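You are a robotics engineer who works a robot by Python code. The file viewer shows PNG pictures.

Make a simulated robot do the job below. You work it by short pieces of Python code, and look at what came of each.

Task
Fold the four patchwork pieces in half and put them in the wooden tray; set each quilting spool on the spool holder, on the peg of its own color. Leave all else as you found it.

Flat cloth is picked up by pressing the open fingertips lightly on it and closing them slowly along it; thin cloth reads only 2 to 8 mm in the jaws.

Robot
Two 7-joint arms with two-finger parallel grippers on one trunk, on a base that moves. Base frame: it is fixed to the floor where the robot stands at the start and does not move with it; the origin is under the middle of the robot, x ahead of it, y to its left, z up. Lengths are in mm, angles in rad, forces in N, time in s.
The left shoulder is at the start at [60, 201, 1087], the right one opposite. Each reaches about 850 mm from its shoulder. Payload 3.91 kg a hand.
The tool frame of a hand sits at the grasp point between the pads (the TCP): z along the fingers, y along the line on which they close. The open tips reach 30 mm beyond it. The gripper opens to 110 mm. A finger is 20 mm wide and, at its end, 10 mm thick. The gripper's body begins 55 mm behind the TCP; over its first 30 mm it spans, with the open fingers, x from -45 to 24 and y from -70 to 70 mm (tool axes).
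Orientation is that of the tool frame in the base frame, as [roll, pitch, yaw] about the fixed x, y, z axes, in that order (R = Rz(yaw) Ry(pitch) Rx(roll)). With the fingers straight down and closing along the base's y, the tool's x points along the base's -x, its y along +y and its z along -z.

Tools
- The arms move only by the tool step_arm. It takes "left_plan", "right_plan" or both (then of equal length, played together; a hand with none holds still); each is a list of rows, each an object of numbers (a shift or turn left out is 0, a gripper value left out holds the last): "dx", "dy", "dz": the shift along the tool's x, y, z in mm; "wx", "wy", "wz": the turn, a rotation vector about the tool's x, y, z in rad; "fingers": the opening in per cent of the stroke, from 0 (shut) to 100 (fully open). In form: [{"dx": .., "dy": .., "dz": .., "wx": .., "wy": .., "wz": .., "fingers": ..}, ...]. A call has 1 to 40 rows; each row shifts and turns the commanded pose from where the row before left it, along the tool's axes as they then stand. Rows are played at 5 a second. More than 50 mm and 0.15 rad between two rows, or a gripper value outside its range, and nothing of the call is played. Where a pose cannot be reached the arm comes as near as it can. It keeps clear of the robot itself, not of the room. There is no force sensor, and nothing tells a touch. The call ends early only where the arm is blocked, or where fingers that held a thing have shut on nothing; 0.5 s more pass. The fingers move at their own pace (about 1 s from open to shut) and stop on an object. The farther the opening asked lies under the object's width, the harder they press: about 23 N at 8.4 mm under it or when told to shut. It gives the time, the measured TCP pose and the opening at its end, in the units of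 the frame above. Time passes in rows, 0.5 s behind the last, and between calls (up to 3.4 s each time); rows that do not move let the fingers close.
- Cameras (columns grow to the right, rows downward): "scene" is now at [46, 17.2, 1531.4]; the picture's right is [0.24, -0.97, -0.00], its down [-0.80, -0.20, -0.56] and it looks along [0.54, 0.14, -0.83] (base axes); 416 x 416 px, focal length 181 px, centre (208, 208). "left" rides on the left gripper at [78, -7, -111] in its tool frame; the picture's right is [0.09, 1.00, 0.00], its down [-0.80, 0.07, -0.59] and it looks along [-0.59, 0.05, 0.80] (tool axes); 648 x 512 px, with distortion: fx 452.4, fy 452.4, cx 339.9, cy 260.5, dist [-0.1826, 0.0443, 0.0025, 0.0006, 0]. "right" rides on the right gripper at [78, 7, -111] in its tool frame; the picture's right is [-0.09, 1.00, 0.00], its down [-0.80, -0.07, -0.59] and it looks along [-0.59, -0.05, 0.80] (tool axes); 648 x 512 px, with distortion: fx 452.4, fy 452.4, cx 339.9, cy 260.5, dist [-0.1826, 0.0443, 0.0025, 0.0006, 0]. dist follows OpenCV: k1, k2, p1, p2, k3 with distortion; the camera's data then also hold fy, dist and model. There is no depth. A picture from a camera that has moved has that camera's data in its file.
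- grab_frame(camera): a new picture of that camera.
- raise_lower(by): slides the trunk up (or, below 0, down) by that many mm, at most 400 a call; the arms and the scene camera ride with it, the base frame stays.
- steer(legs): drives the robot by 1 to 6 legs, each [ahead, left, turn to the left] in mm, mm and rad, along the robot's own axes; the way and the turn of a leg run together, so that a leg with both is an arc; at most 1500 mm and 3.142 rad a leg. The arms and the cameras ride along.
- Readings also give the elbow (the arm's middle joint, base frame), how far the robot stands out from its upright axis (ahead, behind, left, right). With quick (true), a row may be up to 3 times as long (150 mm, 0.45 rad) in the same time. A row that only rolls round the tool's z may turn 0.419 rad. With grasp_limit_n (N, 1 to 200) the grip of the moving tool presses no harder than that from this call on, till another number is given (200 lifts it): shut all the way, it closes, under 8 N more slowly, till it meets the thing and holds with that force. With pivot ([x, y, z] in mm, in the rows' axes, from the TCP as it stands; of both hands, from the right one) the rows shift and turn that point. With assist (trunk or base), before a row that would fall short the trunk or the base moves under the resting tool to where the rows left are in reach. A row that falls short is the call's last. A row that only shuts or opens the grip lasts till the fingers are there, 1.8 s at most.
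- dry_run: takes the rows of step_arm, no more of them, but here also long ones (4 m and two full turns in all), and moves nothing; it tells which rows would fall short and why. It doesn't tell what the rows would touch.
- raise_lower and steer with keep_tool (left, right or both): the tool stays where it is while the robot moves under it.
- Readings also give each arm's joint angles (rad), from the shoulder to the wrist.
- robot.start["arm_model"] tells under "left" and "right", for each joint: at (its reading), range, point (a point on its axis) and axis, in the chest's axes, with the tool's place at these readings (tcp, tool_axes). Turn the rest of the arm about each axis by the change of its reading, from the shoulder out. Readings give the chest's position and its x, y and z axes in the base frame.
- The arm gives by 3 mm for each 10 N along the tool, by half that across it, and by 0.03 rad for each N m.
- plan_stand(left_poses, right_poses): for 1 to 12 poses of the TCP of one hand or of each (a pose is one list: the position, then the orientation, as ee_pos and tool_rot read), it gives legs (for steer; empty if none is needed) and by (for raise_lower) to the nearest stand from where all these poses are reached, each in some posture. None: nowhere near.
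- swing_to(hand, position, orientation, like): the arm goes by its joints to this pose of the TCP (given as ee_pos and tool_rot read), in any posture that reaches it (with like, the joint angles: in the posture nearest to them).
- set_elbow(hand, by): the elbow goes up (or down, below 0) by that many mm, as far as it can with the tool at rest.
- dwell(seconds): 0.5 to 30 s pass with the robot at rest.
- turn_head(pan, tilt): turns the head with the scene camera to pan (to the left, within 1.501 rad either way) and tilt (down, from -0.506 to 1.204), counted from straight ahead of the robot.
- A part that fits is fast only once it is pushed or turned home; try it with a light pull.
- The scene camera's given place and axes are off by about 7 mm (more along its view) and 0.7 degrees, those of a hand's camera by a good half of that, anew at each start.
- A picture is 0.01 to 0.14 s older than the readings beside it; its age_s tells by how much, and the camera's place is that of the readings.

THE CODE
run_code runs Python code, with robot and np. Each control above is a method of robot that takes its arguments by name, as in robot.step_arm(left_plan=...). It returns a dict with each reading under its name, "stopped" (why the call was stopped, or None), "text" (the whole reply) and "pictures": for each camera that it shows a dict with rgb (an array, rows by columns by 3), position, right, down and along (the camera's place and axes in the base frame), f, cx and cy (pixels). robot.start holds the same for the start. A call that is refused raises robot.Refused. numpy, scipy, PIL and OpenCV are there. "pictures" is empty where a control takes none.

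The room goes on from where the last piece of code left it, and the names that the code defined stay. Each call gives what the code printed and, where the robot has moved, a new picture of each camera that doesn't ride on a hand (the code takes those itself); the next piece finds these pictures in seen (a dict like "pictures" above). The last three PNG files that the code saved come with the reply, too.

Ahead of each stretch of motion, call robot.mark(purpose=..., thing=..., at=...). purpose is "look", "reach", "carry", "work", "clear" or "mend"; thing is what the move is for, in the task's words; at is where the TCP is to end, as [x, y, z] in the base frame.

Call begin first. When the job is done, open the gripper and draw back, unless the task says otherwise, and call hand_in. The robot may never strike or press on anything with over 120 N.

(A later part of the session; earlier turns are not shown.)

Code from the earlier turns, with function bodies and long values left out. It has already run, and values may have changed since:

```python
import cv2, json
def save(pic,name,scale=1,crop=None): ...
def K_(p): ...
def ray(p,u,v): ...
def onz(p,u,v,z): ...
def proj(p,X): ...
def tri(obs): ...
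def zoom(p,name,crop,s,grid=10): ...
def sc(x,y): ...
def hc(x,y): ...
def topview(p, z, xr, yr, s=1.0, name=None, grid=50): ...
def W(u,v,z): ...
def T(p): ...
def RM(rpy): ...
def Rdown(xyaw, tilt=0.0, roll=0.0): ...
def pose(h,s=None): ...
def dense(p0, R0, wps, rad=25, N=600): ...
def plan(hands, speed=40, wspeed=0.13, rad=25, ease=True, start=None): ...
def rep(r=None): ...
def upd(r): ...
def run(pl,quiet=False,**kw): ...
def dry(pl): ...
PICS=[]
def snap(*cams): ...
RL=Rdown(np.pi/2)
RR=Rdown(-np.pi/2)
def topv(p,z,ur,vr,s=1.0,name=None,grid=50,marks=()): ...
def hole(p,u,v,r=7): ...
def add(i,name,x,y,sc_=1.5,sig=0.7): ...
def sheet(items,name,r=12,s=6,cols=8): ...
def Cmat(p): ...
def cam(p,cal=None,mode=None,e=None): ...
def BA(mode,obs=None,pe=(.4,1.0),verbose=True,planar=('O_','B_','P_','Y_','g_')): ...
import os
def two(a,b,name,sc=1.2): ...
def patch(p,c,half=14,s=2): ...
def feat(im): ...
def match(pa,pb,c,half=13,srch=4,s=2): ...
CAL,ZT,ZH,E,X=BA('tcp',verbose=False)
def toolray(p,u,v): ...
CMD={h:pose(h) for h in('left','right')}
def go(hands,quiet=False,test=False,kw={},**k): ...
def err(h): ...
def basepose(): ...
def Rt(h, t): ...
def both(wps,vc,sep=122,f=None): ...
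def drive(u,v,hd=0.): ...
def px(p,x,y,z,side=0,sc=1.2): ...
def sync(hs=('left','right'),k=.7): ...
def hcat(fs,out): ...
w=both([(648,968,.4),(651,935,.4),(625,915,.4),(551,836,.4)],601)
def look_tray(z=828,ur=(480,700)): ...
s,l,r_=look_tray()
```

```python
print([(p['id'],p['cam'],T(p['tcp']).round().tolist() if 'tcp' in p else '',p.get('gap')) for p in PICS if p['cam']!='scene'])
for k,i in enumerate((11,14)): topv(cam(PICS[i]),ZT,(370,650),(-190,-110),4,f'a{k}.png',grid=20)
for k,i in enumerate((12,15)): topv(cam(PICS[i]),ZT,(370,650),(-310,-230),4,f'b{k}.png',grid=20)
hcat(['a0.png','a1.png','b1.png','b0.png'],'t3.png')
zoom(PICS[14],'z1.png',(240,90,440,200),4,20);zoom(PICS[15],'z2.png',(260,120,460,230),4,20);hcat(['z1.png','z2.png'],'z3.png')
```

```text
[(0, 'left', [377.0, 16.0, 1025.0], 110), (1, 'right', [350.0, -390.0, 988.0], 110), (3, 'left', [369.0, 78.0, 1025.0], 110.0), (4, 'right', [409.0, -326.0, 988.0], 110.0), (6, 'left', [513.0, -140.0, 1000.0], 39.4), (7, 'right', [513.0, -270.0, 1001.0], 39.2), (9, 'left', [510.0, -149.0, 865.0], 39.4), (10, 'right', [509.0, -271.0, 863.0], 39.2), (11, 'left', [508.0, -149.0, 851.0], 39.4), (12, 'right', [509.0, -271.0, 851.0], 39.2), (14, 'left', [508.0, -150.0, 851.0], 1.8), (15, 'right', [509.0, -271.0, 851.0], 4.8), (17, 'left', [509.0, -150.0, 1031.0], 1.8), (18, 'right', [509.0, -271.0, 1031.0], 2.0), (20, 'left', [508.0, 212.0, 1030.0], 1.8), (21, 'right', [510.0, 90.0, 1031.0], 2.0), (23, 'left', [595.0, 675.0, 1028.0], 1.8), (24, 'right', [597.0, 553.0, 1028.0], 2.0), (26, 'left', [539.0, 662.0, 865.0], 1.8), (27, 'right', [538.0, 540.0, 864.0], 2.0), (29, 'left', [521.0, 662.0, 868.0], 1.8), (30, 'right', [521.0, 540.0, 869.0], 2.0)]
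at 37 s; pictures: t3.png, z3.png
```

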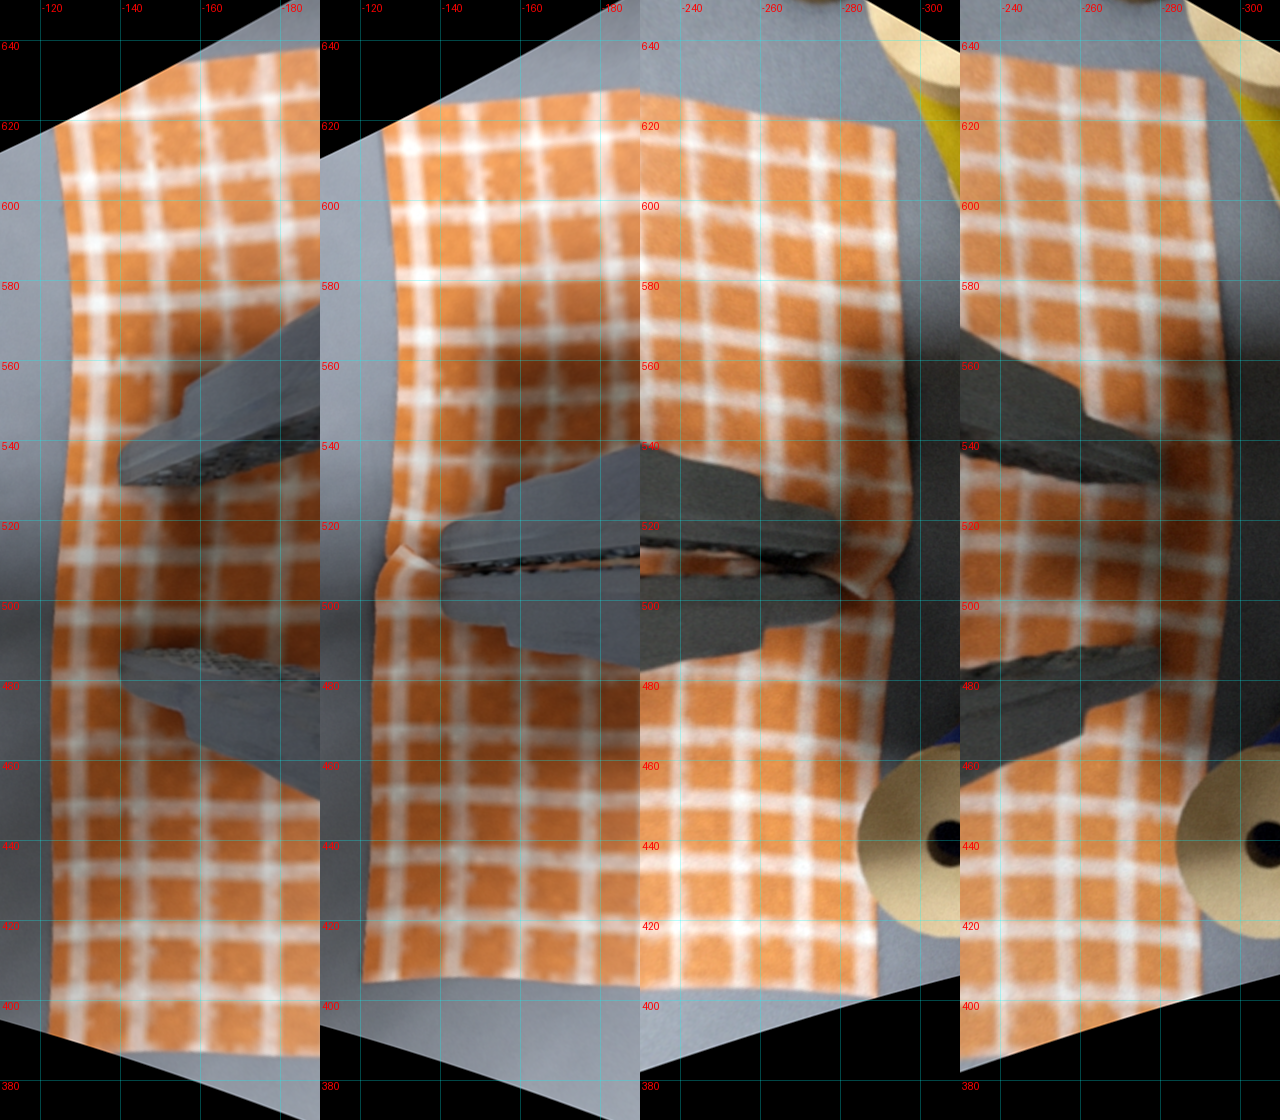

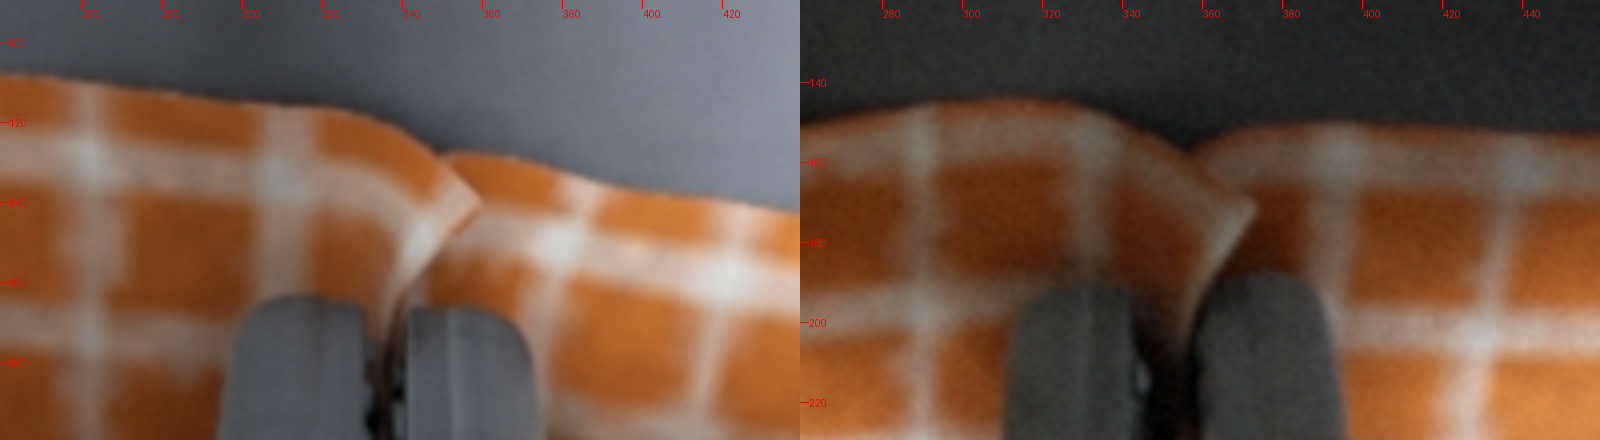

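```python
robot.mark(purpose="clear",thing="orange patchwork piece",at=W(520,662,990).tolist())
go(both([(531,840,.4,22),(527,842,.4,22),(515,860,.4,22),(520,960,.15,36)],601),speed=[1,2,10,35],rad=8,ease=False)
s,l,r_=look_tray(ur=(460,700))
```

```text
rows 11
left uvz [515.3 661.2 991.1] z-axis [0.153, -0.002, -0.988] xyaw 90.1 gap 39.8 q [0.312, 0.51, 0.246, 1.611, -0.574, 0.911, -1.382] elb [ 211.6  705.6 1347. ]
right uvz [515.6 540.3 990.7] z-axis [0.143, 0.005, -0.99] xyaw -90.1 gap 39.8 q [-0.546, 1.229, 0.485, 0.918, -0.841, 1.316, -0.49] elb [ 330.9  271.6 1251. ]
t 39.8 base uv [  0.5 354.1] head 0.4 stopped: None out [570.0, 290.0, 420.0, 300.0] chest z 1086.9
at 40 s; pictures: scene, t3.png, z3.png
```

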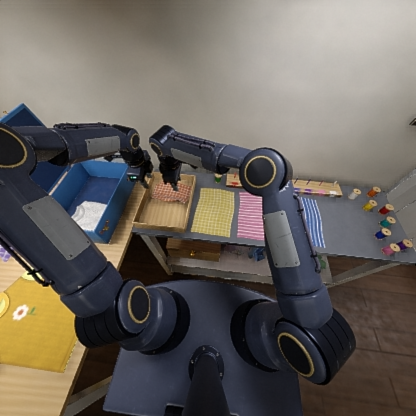

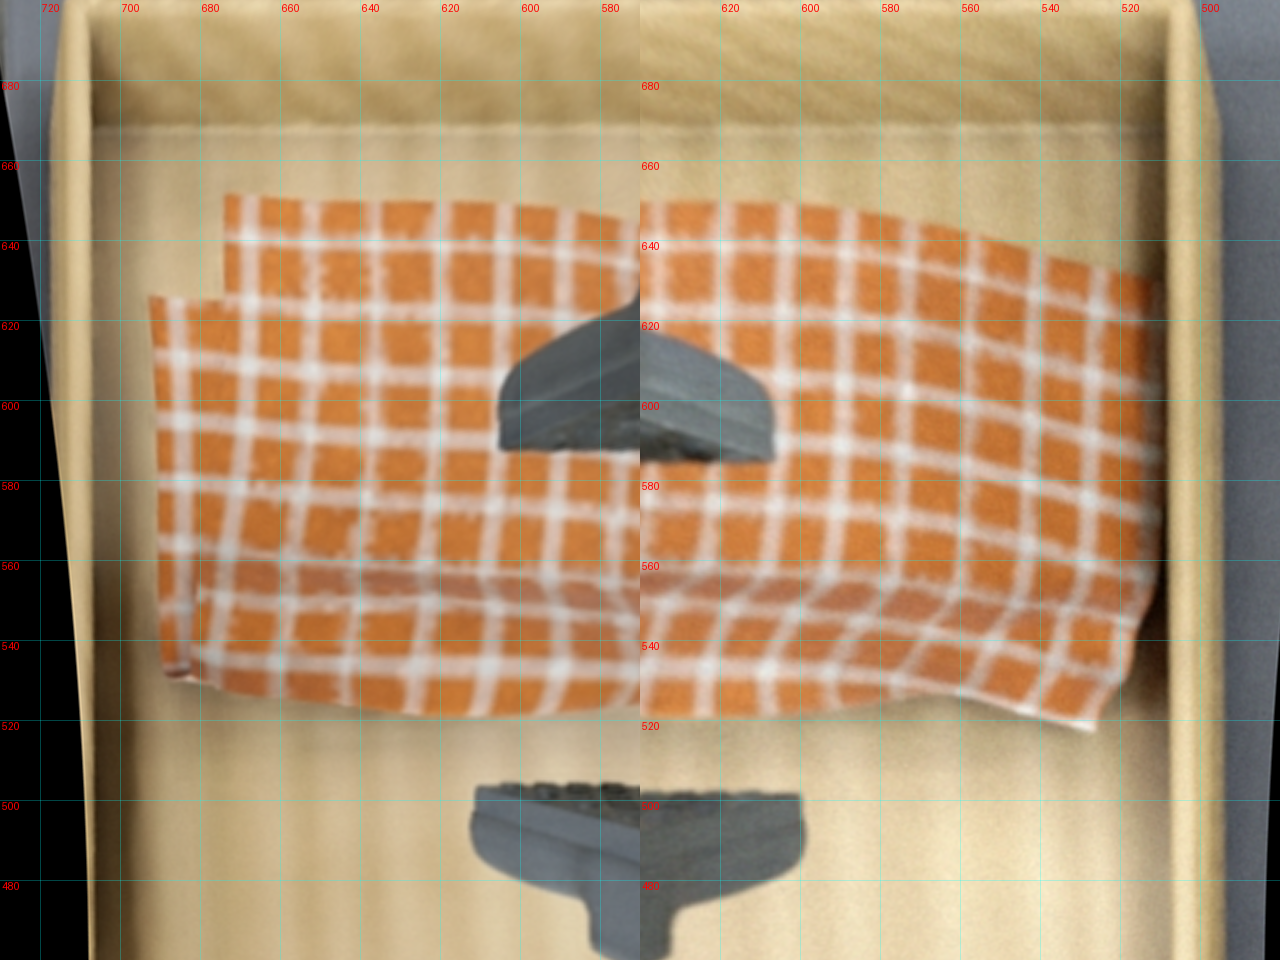

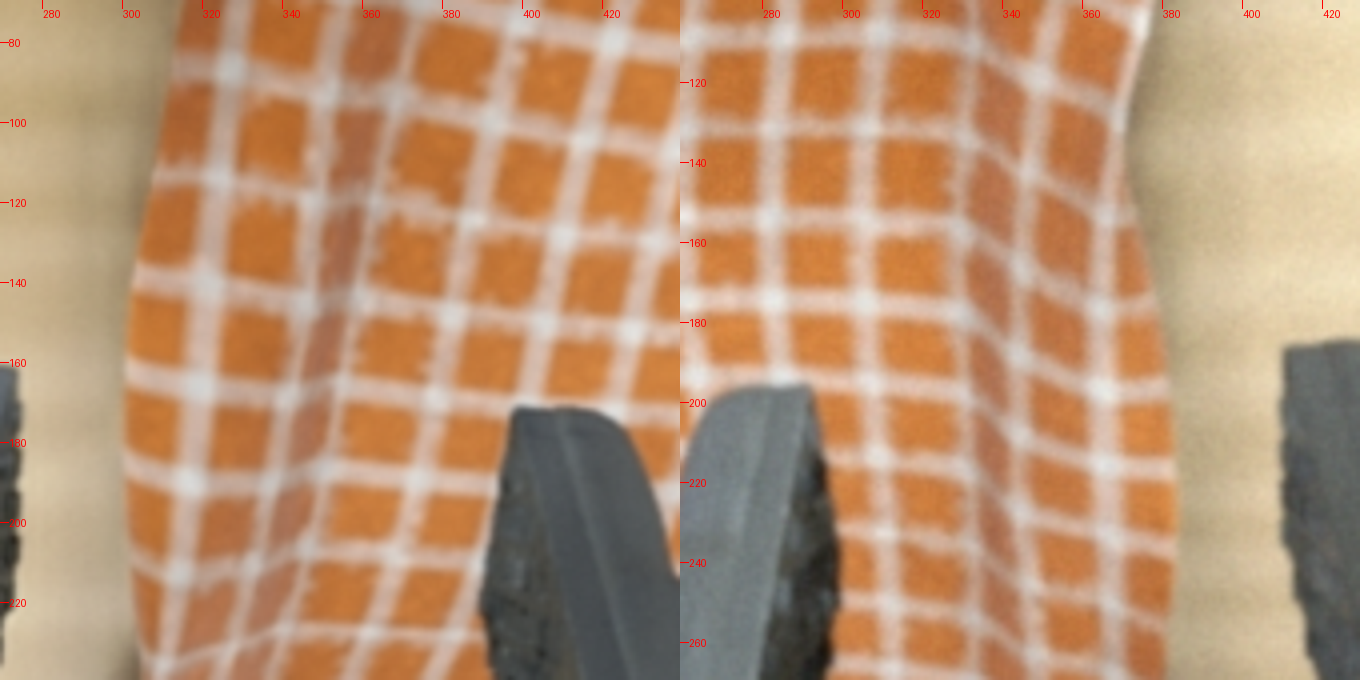

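```python
def hmap(l,r,ur,vr,zs,name,win=9,ch=2):
    A=[]
    for z in zs:
        a=topv(cam(l),z,ur,vr,1.5).astype(np.float32);b=topv(cam(r),z,ur,vr,1.5).astype(np.float32)
        fa=a[...,ch]/(a.sum(2)+20);fb=b[...,ch]/(b.sum(2)+20)
        G=lambda x:cv2.GaussianBlur(x,(0,0),win/1.5)
        fa-=G(fa);fb-=G(fb);A.append(G(fa*fb)/np.sqrt(G(fa*fa)*G(fb*fb)+1e-9))
    A=np.array(A);H=np.array(zs)[A.argmax(0)].astype(float);H[A.max(0)<.7]=np.nan
    return H
H=hmap(l,r_,(510,660),(510,690),np.arange(824,856,1.),None)
print(np.array2string(H[::10,::22],max_line_width=200,precision=0))
```

```text
[[ nan 845. 827. 846. 845. 845. 845. 846. 846. 846. 846.  nan  nan]
 [ nan  nan 827. 827. 827. 827. 827. 828. 827.  nan  nan  nan  nan]
 [ nan  nan 827. 827. 827. 827. 827. 827. 827.  nan  nan  nan  nan]
 [ nan  nan  nan 827. 827. 827. 827. 827. 827.  nan  nan  nan  nan]
 [ nan  nan  nan 828. 827. 828. 827. 827. 827.  nan  nan  nan  nan]
 [ nan  nan  nan 827. 828. 828. 828. 828.  nan  nan  nan  nan  nan]
 [ nan  nan  nan  nan 842. 828. 828. 828.  nan  nan  nan  nan  nan]
 [ nan  nan  nan  nan  nan 828. 842.  nan  nan  nan  nan  nan  nan]
 [ nan 830.  nan  nan  nan 828.  nan  nan  nan  nan  nan  nan  nan]
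 [ nan  nan  nan  nan  nan  nan  nan  nan  nan  nan  nan  nan 827.]
 [827.  nan  nan  nan  nan  nan  nan  nan  nan  nan 828. 828. 827.]
 [827. 827. 827.  nan  nan  nan 828. 827. 828. 827. 828. 828. 828.]
 [827. 827. 827. 827. 828. 828. 828. 828. 828. 828. 828. 828. 828.]
 [827. 827. 828. 828. 828. 828. 828. 828. 828. 828. 828. 828. 828.]
 [827. 828. 828. 828. 828. 828. 828. 828. 828. 828. 828. 828. 828.]
 [827. 838. 829. 828. 828. 828. 828. 828. 828. 828. 828. 828. 829.]
 [837.  nan  nan  nan 844. 843. 843. 829. 828. 828. 828. 829.  nan]
 [ nan 837. 836. 837. 838. 839.  nan  nan  nan  nan  nan  nan  nan]
 [ nan 837. 836. 837. 839. 841. 842. 842. 841.  nan  nan 838. 841.]
 [ nan 838. 851. 851. 839. 841. 843. 844. 844. 844.  nan 838. 841.]
 [ nan 842. 840. 840. 841. 842. 827. 845. 847.  nan  nan 843. 841.]
 [ nan 842. 841. 841. 841. 855. 827. 844. 847.  nan  nan 845.  nan]
 [ nan  nan  nan 842. 841. 855. 842. 843.  nan  nan  nan 845.  nan]]
at 40 s; pictures: none, as the robot has not moved
```

```python
robot.mark(purpose="reach",thing="yellow patchwork piece",at=W(514,448,985).tolist())
go(both([(514,955,0,38)],388,sep=120),speed=42);sync()
def look_cloth(vc):
    s,l,r_=snap('scene','left','right')
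    topv(cam(l),ZT,(360,660),(vc-110,vc+110),3.3,'t1.png',grid=20);topv(cam(r_),ZT,(360,660),(vc-110,vc+110),3.3,'t2.png',grid=20);hcat(['t1.png','t2.png'],'t3.png')
    return s,l,r_
s,l,r_=look_cloth(388)
```

```text
rows 7
left uvz [514.  447.9 984.9] z-axis [-0.0, 0.004, -1.0] xyaw 90.2 gap 42.9 q [-0.131, 0.756, 0.264, 1.485, -0.578, 1.115, -0.93] elb [ 285.2  613.  1329. ]
right uvz [512.7 328.4 984.6] z-axis [0.004, 0.002, -1.0] xyaw -90.1 gap 42.9 q [-0.096, 0.88, 0.517, 1.419, -0.759, 1.216, -0.7] elb [ 319.8  104.1 1298. ]
t 42.3 base uv [  0.5 354.1] head 0.4 stopped: None out [570.0, 290.0, 330.0, 330.0] chest z 1087.2
at 42 s; pictures: scene, t3.png
```

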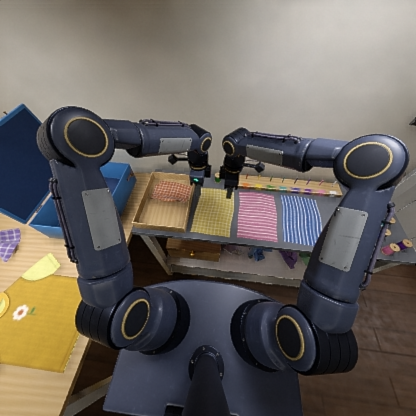

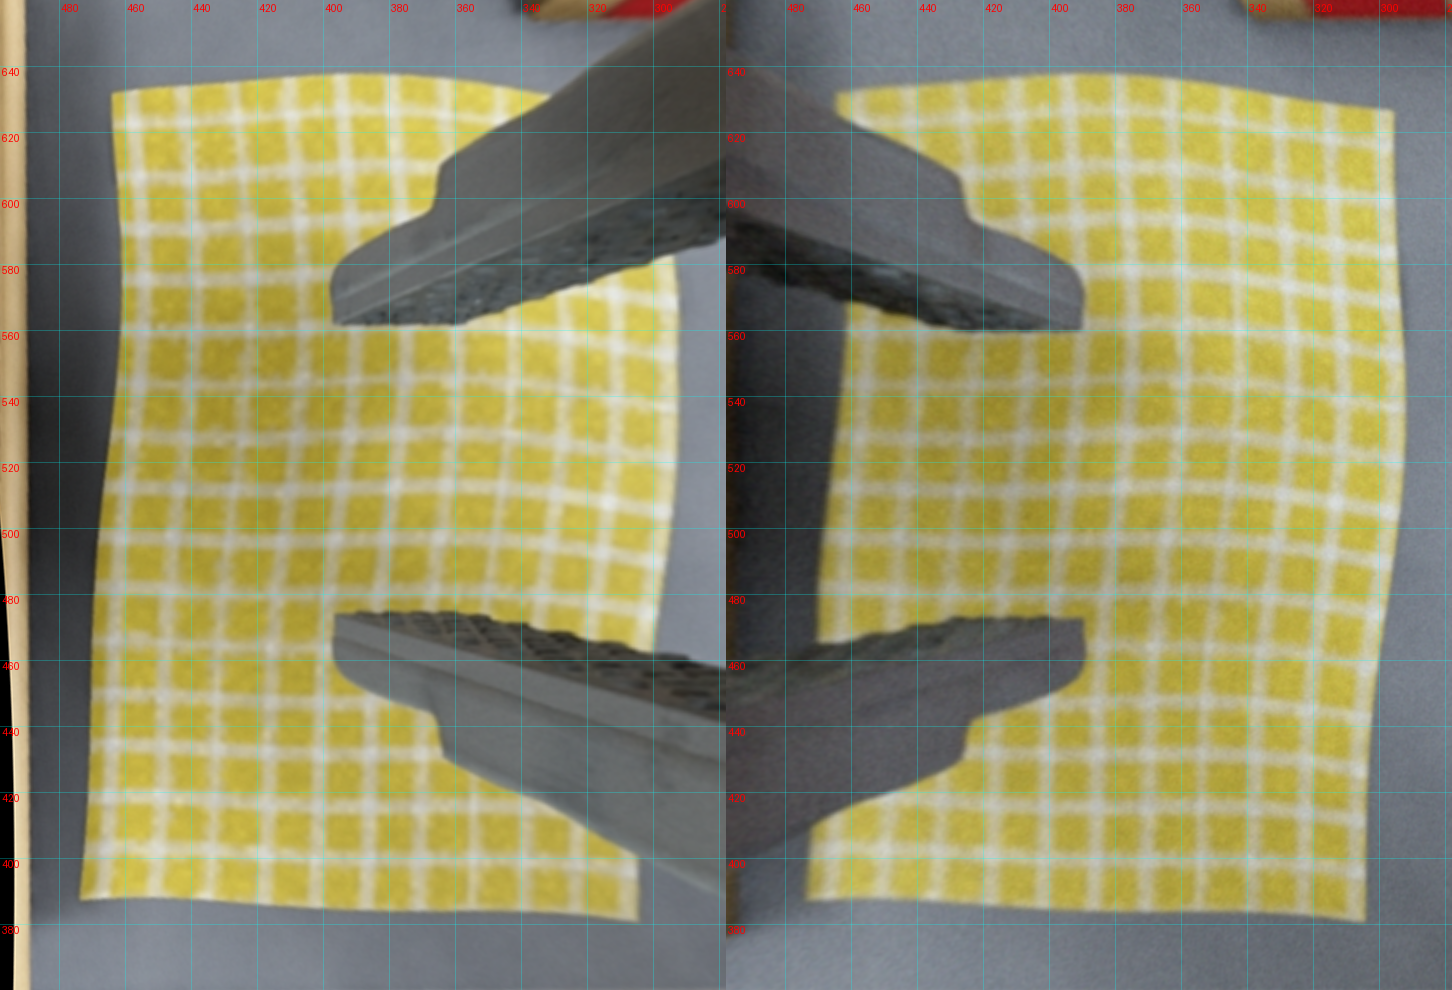

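```python
def pinch(name,pl_,pr_,f0=38):
    robot.mark(purpose="reach",thing=name,at=W(*pl_,851).tolist())
    go({'left':[(W(*pl_,875),RL),(W(*pl_,857),RL)],'right':[(W(*pr_,875),RR),(W(*pr_,857),RR)]},speed=[35,14],quiet=True)
    print(err('left'),err('right'))
    for h in CMD: CMD[h]=(pose(h)[0],CMD[h][1])
    go({'left':[(W(*pl_,848.5),RL)],'right':[(W(*pr_,848.5),RR)]},speed=4.5,quiet=True,ease=False)
    print(err('left'),err('right'))
    robot.mark(purpose="work",thing=name,at=W(*pl_,851).tolist())
    fs=[f0-(f0)*k/9 for k in range(1,10)]+[0,0]
    rows=[{'dz':0.02*(-1)**k,'fingers':float(max(f,0))} for k,f in enumerate(fs)]
    run({'left_plan':rows,'right_plan':rows})
    s,l,r_=snap('scene','left','right')
    topv(cam(l),ZT,(370,650),(pl_[1]-40,pl_[1]+40),4,'t1.png',grid=20);topv(cam(r_),ZT,(370,650),(pr_[1]-40,pr_[1]+40),4,'t2.png',grid=20);hcat(['t1.png','t2.png'],'t3.png')
    zoom(l,'z1.png',(240,90,440,200),4,20);zoom(r_,'z2.png',(260,120,460,230),4,20);hcat(['z1.png','z2.png'],'z3.png')
pinch("yellow patchwork piece",(517.5,441),(512.2,318))
```

```text
(array([0.6, 0.1, 0.2]), array([4. , 0.4, 3.7])) (array([ 0.3, -0.5,  0. ]), array([ 0. ,  1.6, -1.8]))
(array([ 0.3, -0.2,  2.6]), array([4. , 0.4, 1.7])) (array([-0.1,  0.6,  2.4]), array([-0. , -0.6, -1.8]))
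rows 11
left uvz [515.7 440.4 851.1] z-axis [-0.004, 0.003, -1.0] xyaw 90.0 gap 1.8 q [-0.108, 1.007, 0.168, 1.511, -0.684, 0.836, -0.857] elb [ 340.2  590.5 1267. ]
right uvz [512.6 318.9 851. ] z-axis [0.006, 0.002, -1.0] xyaw -89.9 gap 6.8 q [-0.044, 1.091, 0.403, 1.478, -0.908, 0.944, -0.632] elb [ 360.   113.6 1238. ]
t 55.6 base uv [  0.5 354.2] head 0.4 stopped: None out [580.0, 290.0, 300.0, 320.0] chest z 1087.0
at 56 s; pictures: scene, t3.png, z3.png
```

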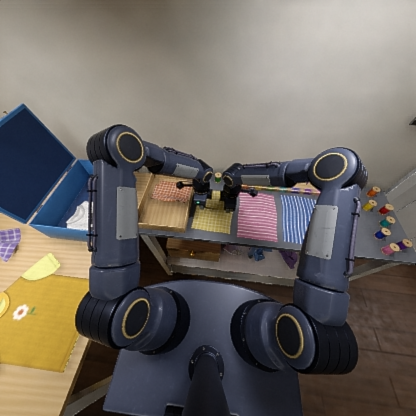

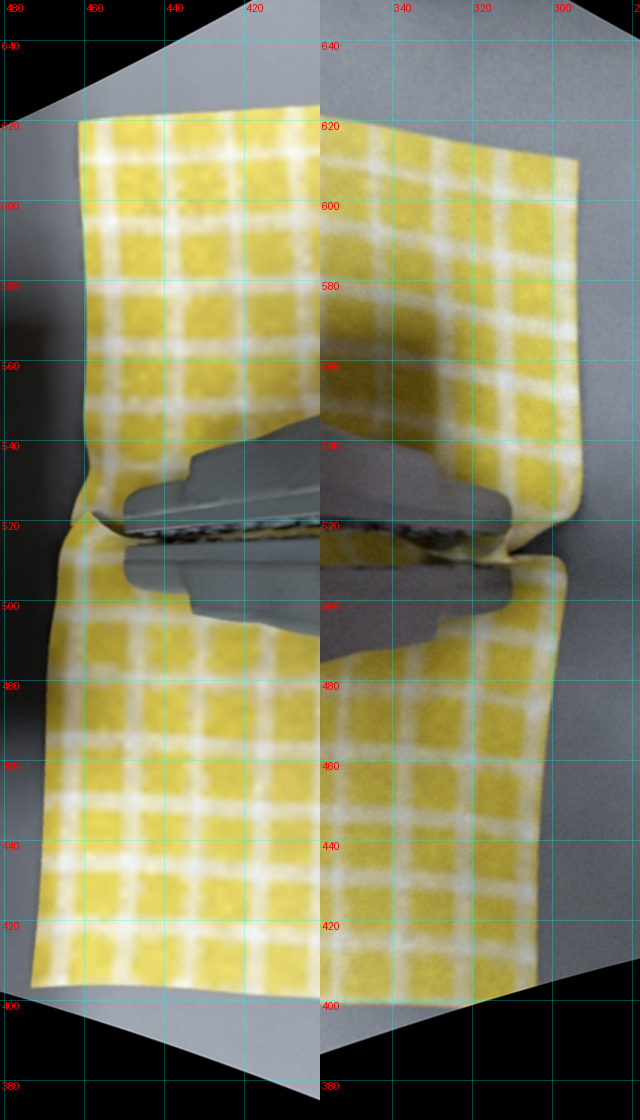

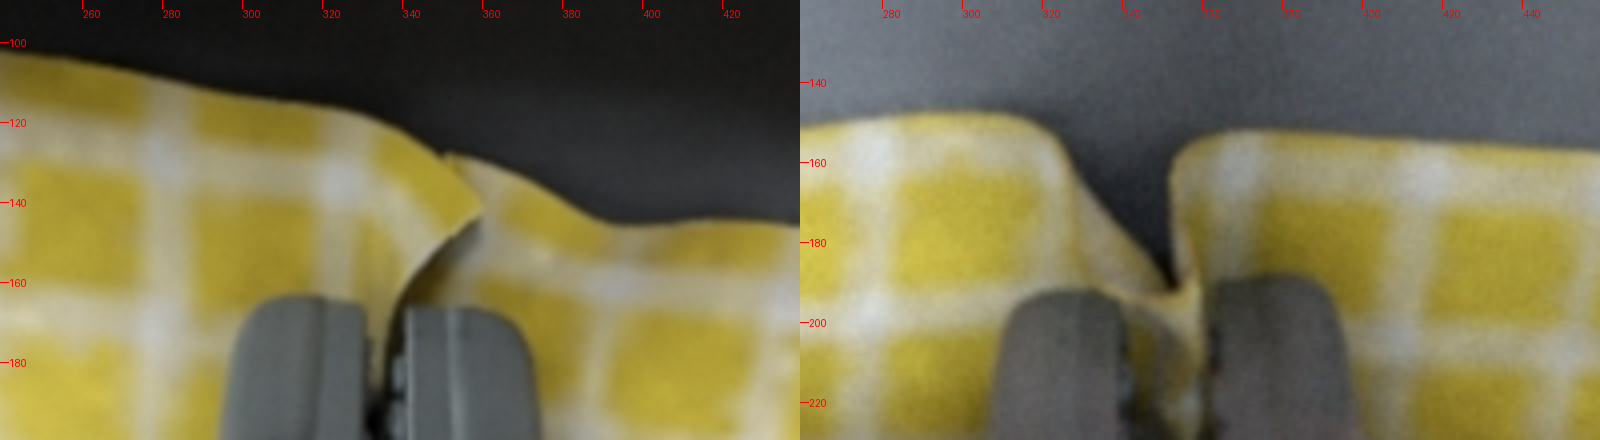

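```python
def lift_carry(name,pl_,pr_,dest,vc=602):
    sep=float(np.hypot(pl_[0]-pr_[0],pl_[1]-pr_[1]));uc=(pl_[0]+pr_[0])/2;v0=(pl_[1]+pr_[1])/2
    robot.mark(purpose="work",thing=name,at=W(uc,v0+sep/2,1030).tolist())
    a=both([(uc,1000,0)],v0,sep)
    w={'left':[(W(*pl_,880),RL)]+a['left'],'right':[(W(*pr_,880),RR)]+a['right']}
    if dest is not None:
        b=both([(dest,1000,.4)],vc,sep)
        go({h:w[h]+b[h] for h in w},speed=[12,24,36],rad=[5,30])
    else: go(w,speed=[12,24],rad=5)
    sync()
    return sep
SEP=lift_carry("yellow patchwork piece",(517.5,441),(512.2,318),612)
s,l,r_=snap('scene','left','right');two(l,r_,'lr.png');zoom(s,'s1.png',(125,150,215,240),10)
```

```text
rows 17
left uvz [ 600.3  664.8 1027.4] z-axis [0.389, 0.003, -0.921] xyaw 90.2 gap 1.8 q [0.269, 0.572, 0.237, 1.429, -0.597, 0.782, -1.393] elb [ 232.   700.1 1337. ]
right uvz [ 600.5  541.4 1028.3] z-axis [0.387, 0.001, -0.922] xyaw -90.1 gap 2.0 q [-0.595, 1.288, 0.41, 0.667, -0.97, 1.271, -0.595] elb [ 327.5  293.5 1238. ]
t 60.2 base uv [  0.5 354.2] head 0.4 stopped: None out [640.0, 290.0, 410.0, 300.0] chest z 1087.0
at 60 s; pictures: scene, lr.png, s1.png
```

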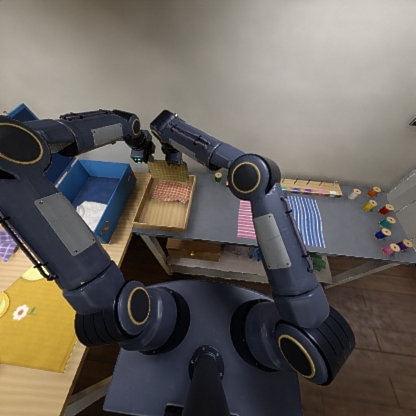

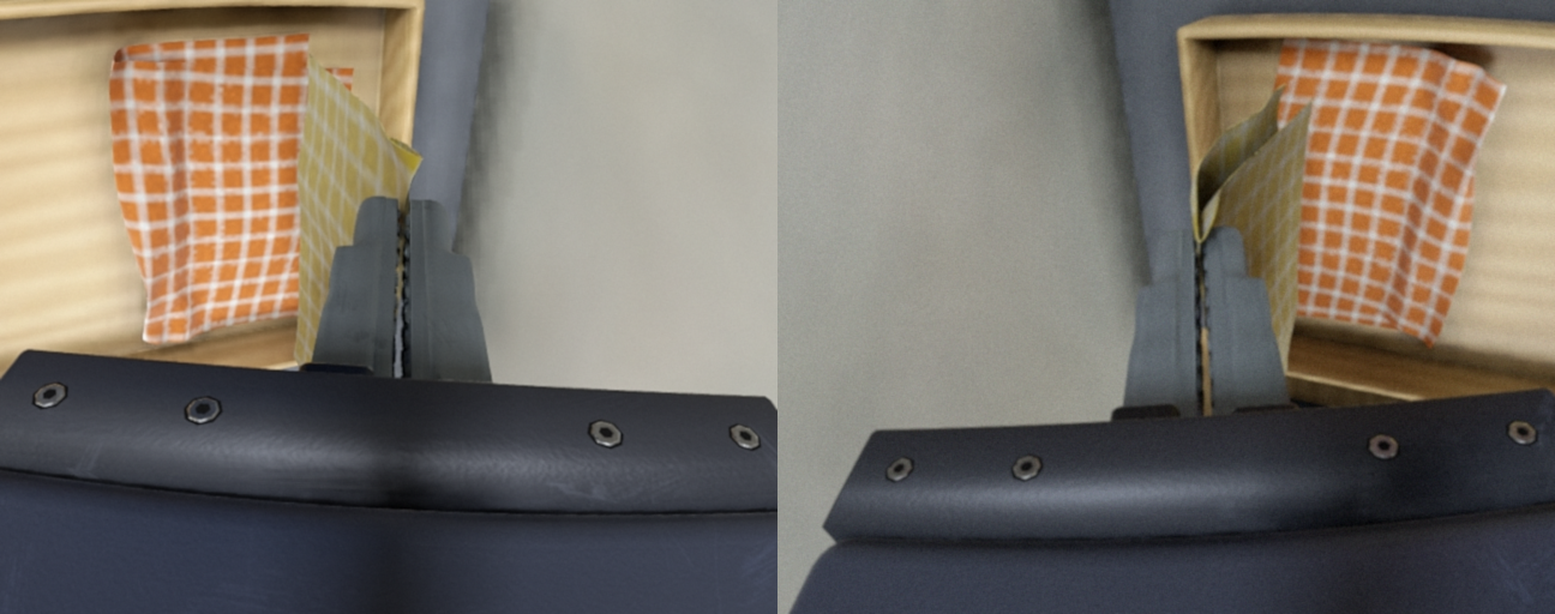

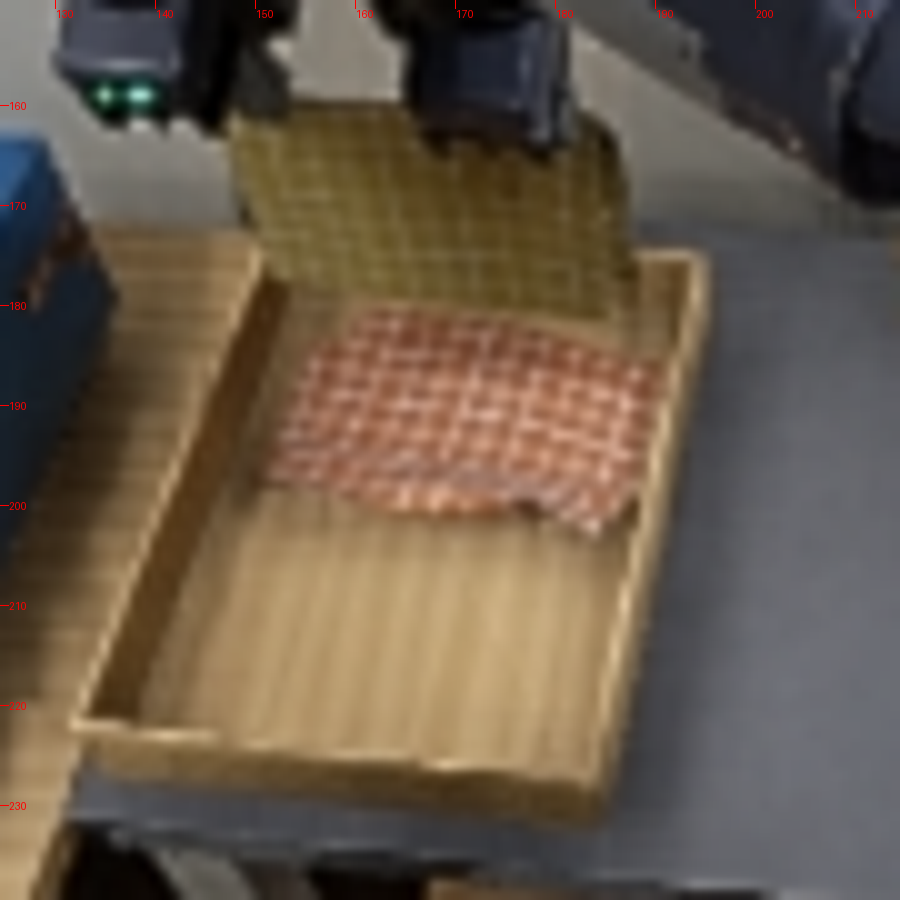

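```python
print(px(l,309,55,888),px(r_,1281,88,895,1),px(r_,1311,103,888,1))
def lay(name,ue,vc,sep,z0=940,zend=842):
    robot.mark(purpose="carry",thing=name,at=W(ue-12,vc+sep/2,zend+28).tolist())
    go(both([(ue+116,z0,.4),(ue+90,z0-21,.4),(ue+16,zend+2,.4),(ue,zend,.4)],vc,sep),speed=[22,12,14,8],rad=10)
    print(err('left'),err('right'))
lay("yellow patchwork piece",503,605,SEP,z0=942)
s,l,r_=look_tray(ur=(460,680))
```

```text
[611.9 692.5 888. ] [614.4 517.7 895. ] [602.5 525.7 888. ]
rows 17
left uvz [491.5 666.  869.7] z-axis [0.387, -0.001, -0.922] xyaw 89.8 gap 1.8 q [0.202, 0.637, -0.122, 1.929, -0.915, 0.152, -1.059] elb [ 252.4  688.6 1328. ]
right uvz [491.6 542.4 870.1] z-axis [0.387, 0.001, -0.922] xyaw -90.1 gap 2.0 q [-0.609, 1.295, 0.297, 1.269, -1.169, 0.892, -0.035] elb [ 325.2  297.9 1237. ]
t 64.4 base uv [  0.5 354.2] head 0.4 stopped: None out [530.0, 290.0, 410.0, 300.0] chest z 1086.7
(array([ 0.2, -0.6,  0.1]), array([ 0. ,  2.4, -3.3])) (array([ 0.3, -1. ,  0.5]), array([ 2. ,  2.4, -1.8]))
at 64 s; pictures: scene, t3.png, z3.png
```

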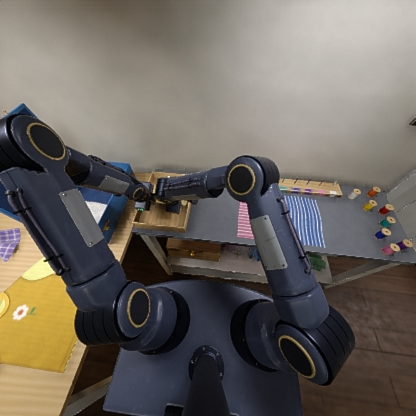

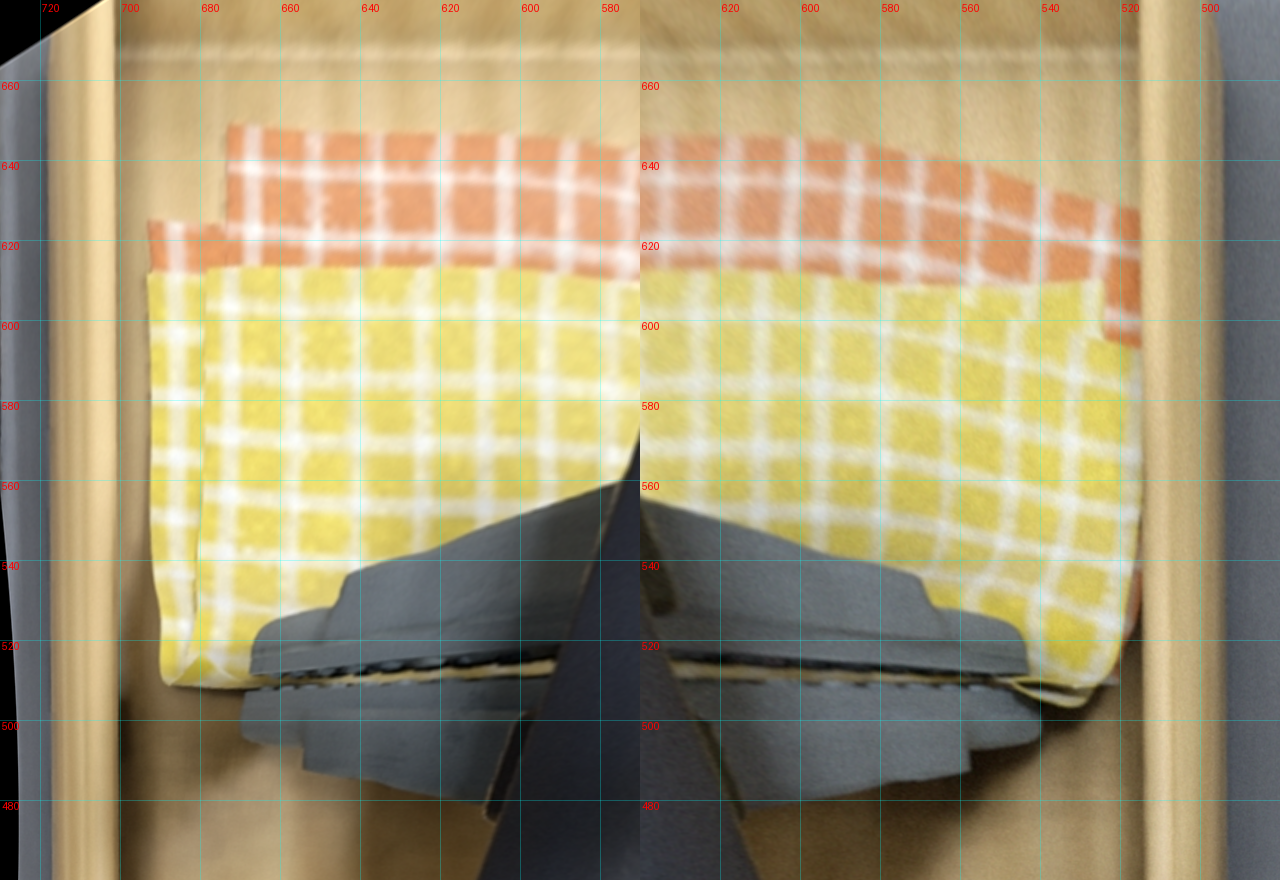

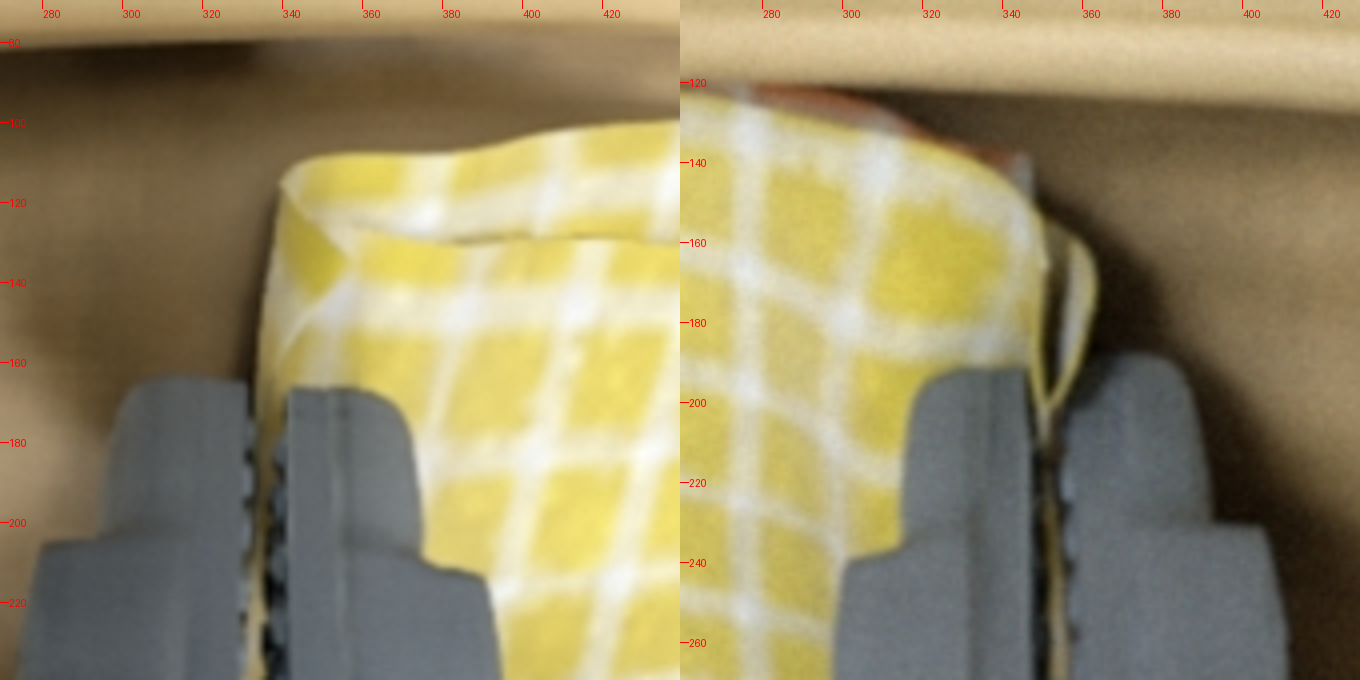

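```python
def release(name,ue,vc,sep,zend,nxt,nname):
    robot.mark(purpose="clear",thing=name,at=W(ue-10,vc+sep/2,930).tolist())
    a=both([(ue-2,zend,.4,22),(ue-6,zend+2,.4,22),(ue-16,zend+22,.4,22),(ue-8,925,.3,38)],vc,sep)
    if nxt is None:
        go(a,speed=[1,2,10,35],rad=8,ease=False)
    else:
        go(a,speed=[1,2,10,30],rad=8,ease=False,quiet=True)
        s,l,r_=look_tray(ur=(420,680));os.rename('t3.png','tray.png');os.remove('z3.png')
        robot.mark(purpose="reach",thing=nname,at=W(nxt[0],nxt[1]+60,985).tolist())
        go(both([(nxt[0],955,0,38)],nxt[1],sep=120),speed=45)
    sync()
release("yellow patchwork piece",503,605,SEP,842,(512,190),"pink patchwork piece")
s,l,r_=look_cloth(190)
```

```text
rows 11
left uvz [511.4 248.9 986.8] z-axis [0.002, -0.0, -1.0] xyaw 90.0 gap 41.8 q [-0.492, 1.075, 0.279, 1.093, -0.55, 1.267, -0.686] elb [ 318.6  480.6 1285. ]
right uvz [512.7 129.6 984.9] z-axis [-0.0, 0.003, -1.0] xyaw -90.0 gap 41.8 q [0.326, 0.651, 0.518, 1.559, -0.723, 1.155, -1.101] elb [ 254.7    0.5 1317. ]
t 70.6 base uv [  0.5 354.1] head 0.4 stopped: None out [570.0, 290.0, 300.0, 430.0] chest z 1086.2
at 71 s; pictures: scene, tray.png, t3.png
```

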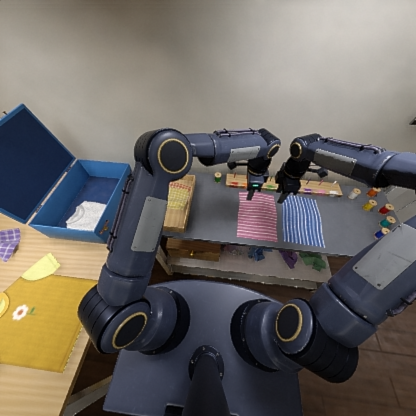

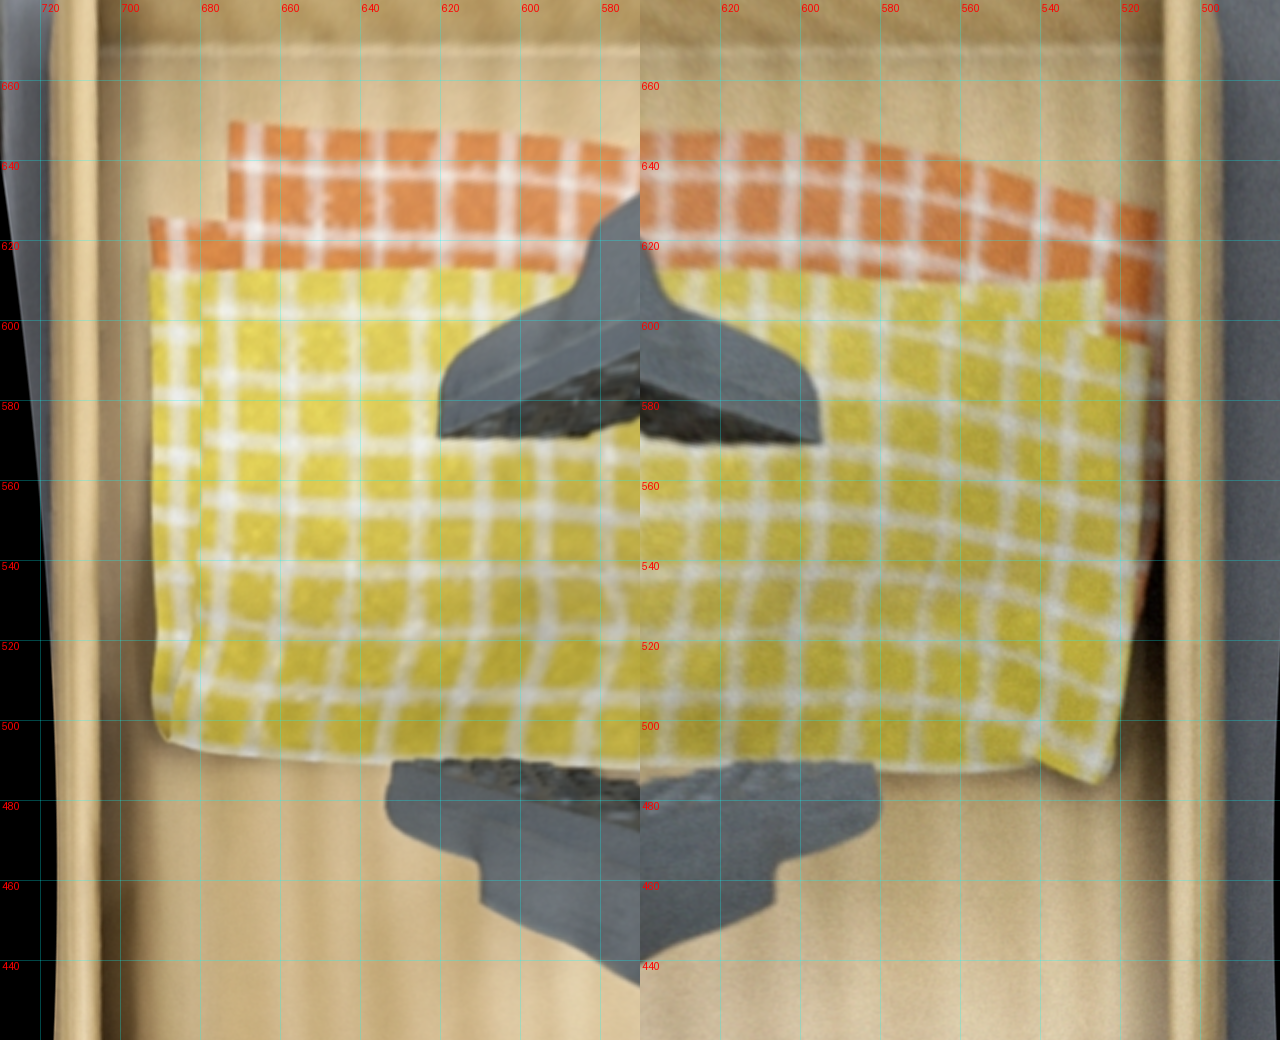

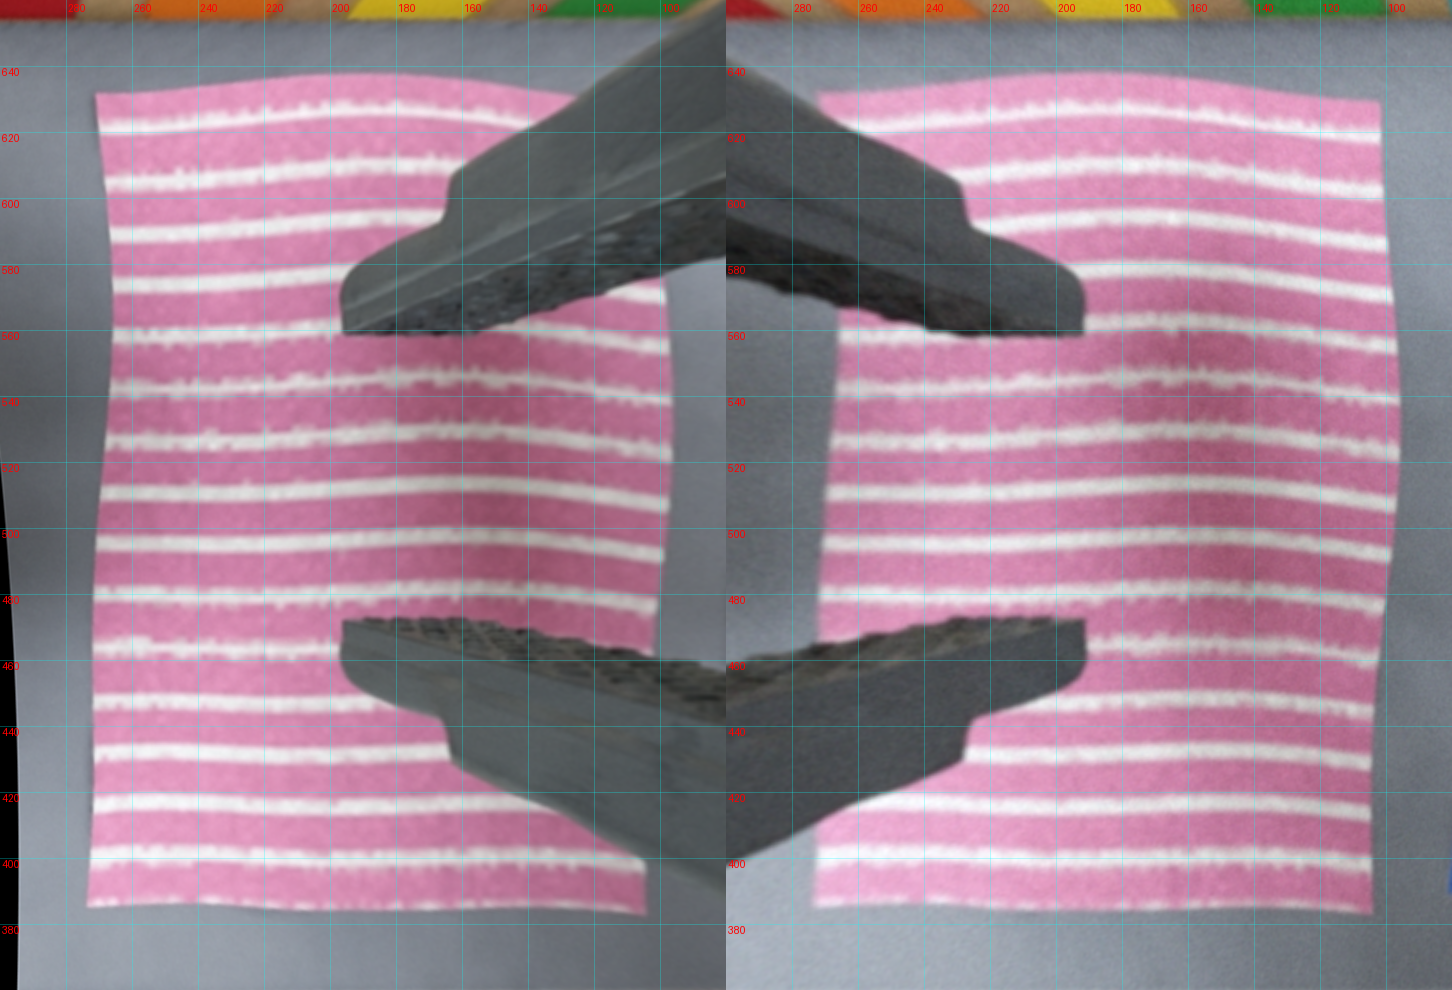

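```python
pinch("pink patchwork piece",(516.2,244.5),(513.2,121.5))
```

```text
(array([-0.6, -0.1, -0.8]), array([-0. , -1.6, -0.3])) (array([-0.5, -0. ,  0.4]), array([-5. ,  1.6,  1.2]))
(array([ 0.4, -0.5,  2.7]), array([-2. , -1.6, -0.3])) (array([0.3, 0.3, 2.4]), array([-3. , -0.4,  1.2]))
rows 11
left uvz [517.7 243.6 851.1] z-axis [0.002, -0.0, -1.0] xyaw 89.9 gap 1.8 q [-0.45, 1.306, 0.213, 1.098, -0.606, 1.023, -0.663] elb [ 350.8  454.9 1219. ]
right uvz [514.5 121.9 851.1] z-axis [0.002, -0.005, -1.0] xyaw -89.8 gap 1.8 q [0.36, 0.892, 0.398, 1.599, -0.913, 0.885, -1.004] elb [ 307.4   -5.3 1255. ]
t 77.7 base uv [  0.5 354.2] head 0.4 stopped: None out [580.0, 290.0, 290.0, 440.0] chest z 1087.2
at 78 s; pictures: scene, t3.png, z3.png
```

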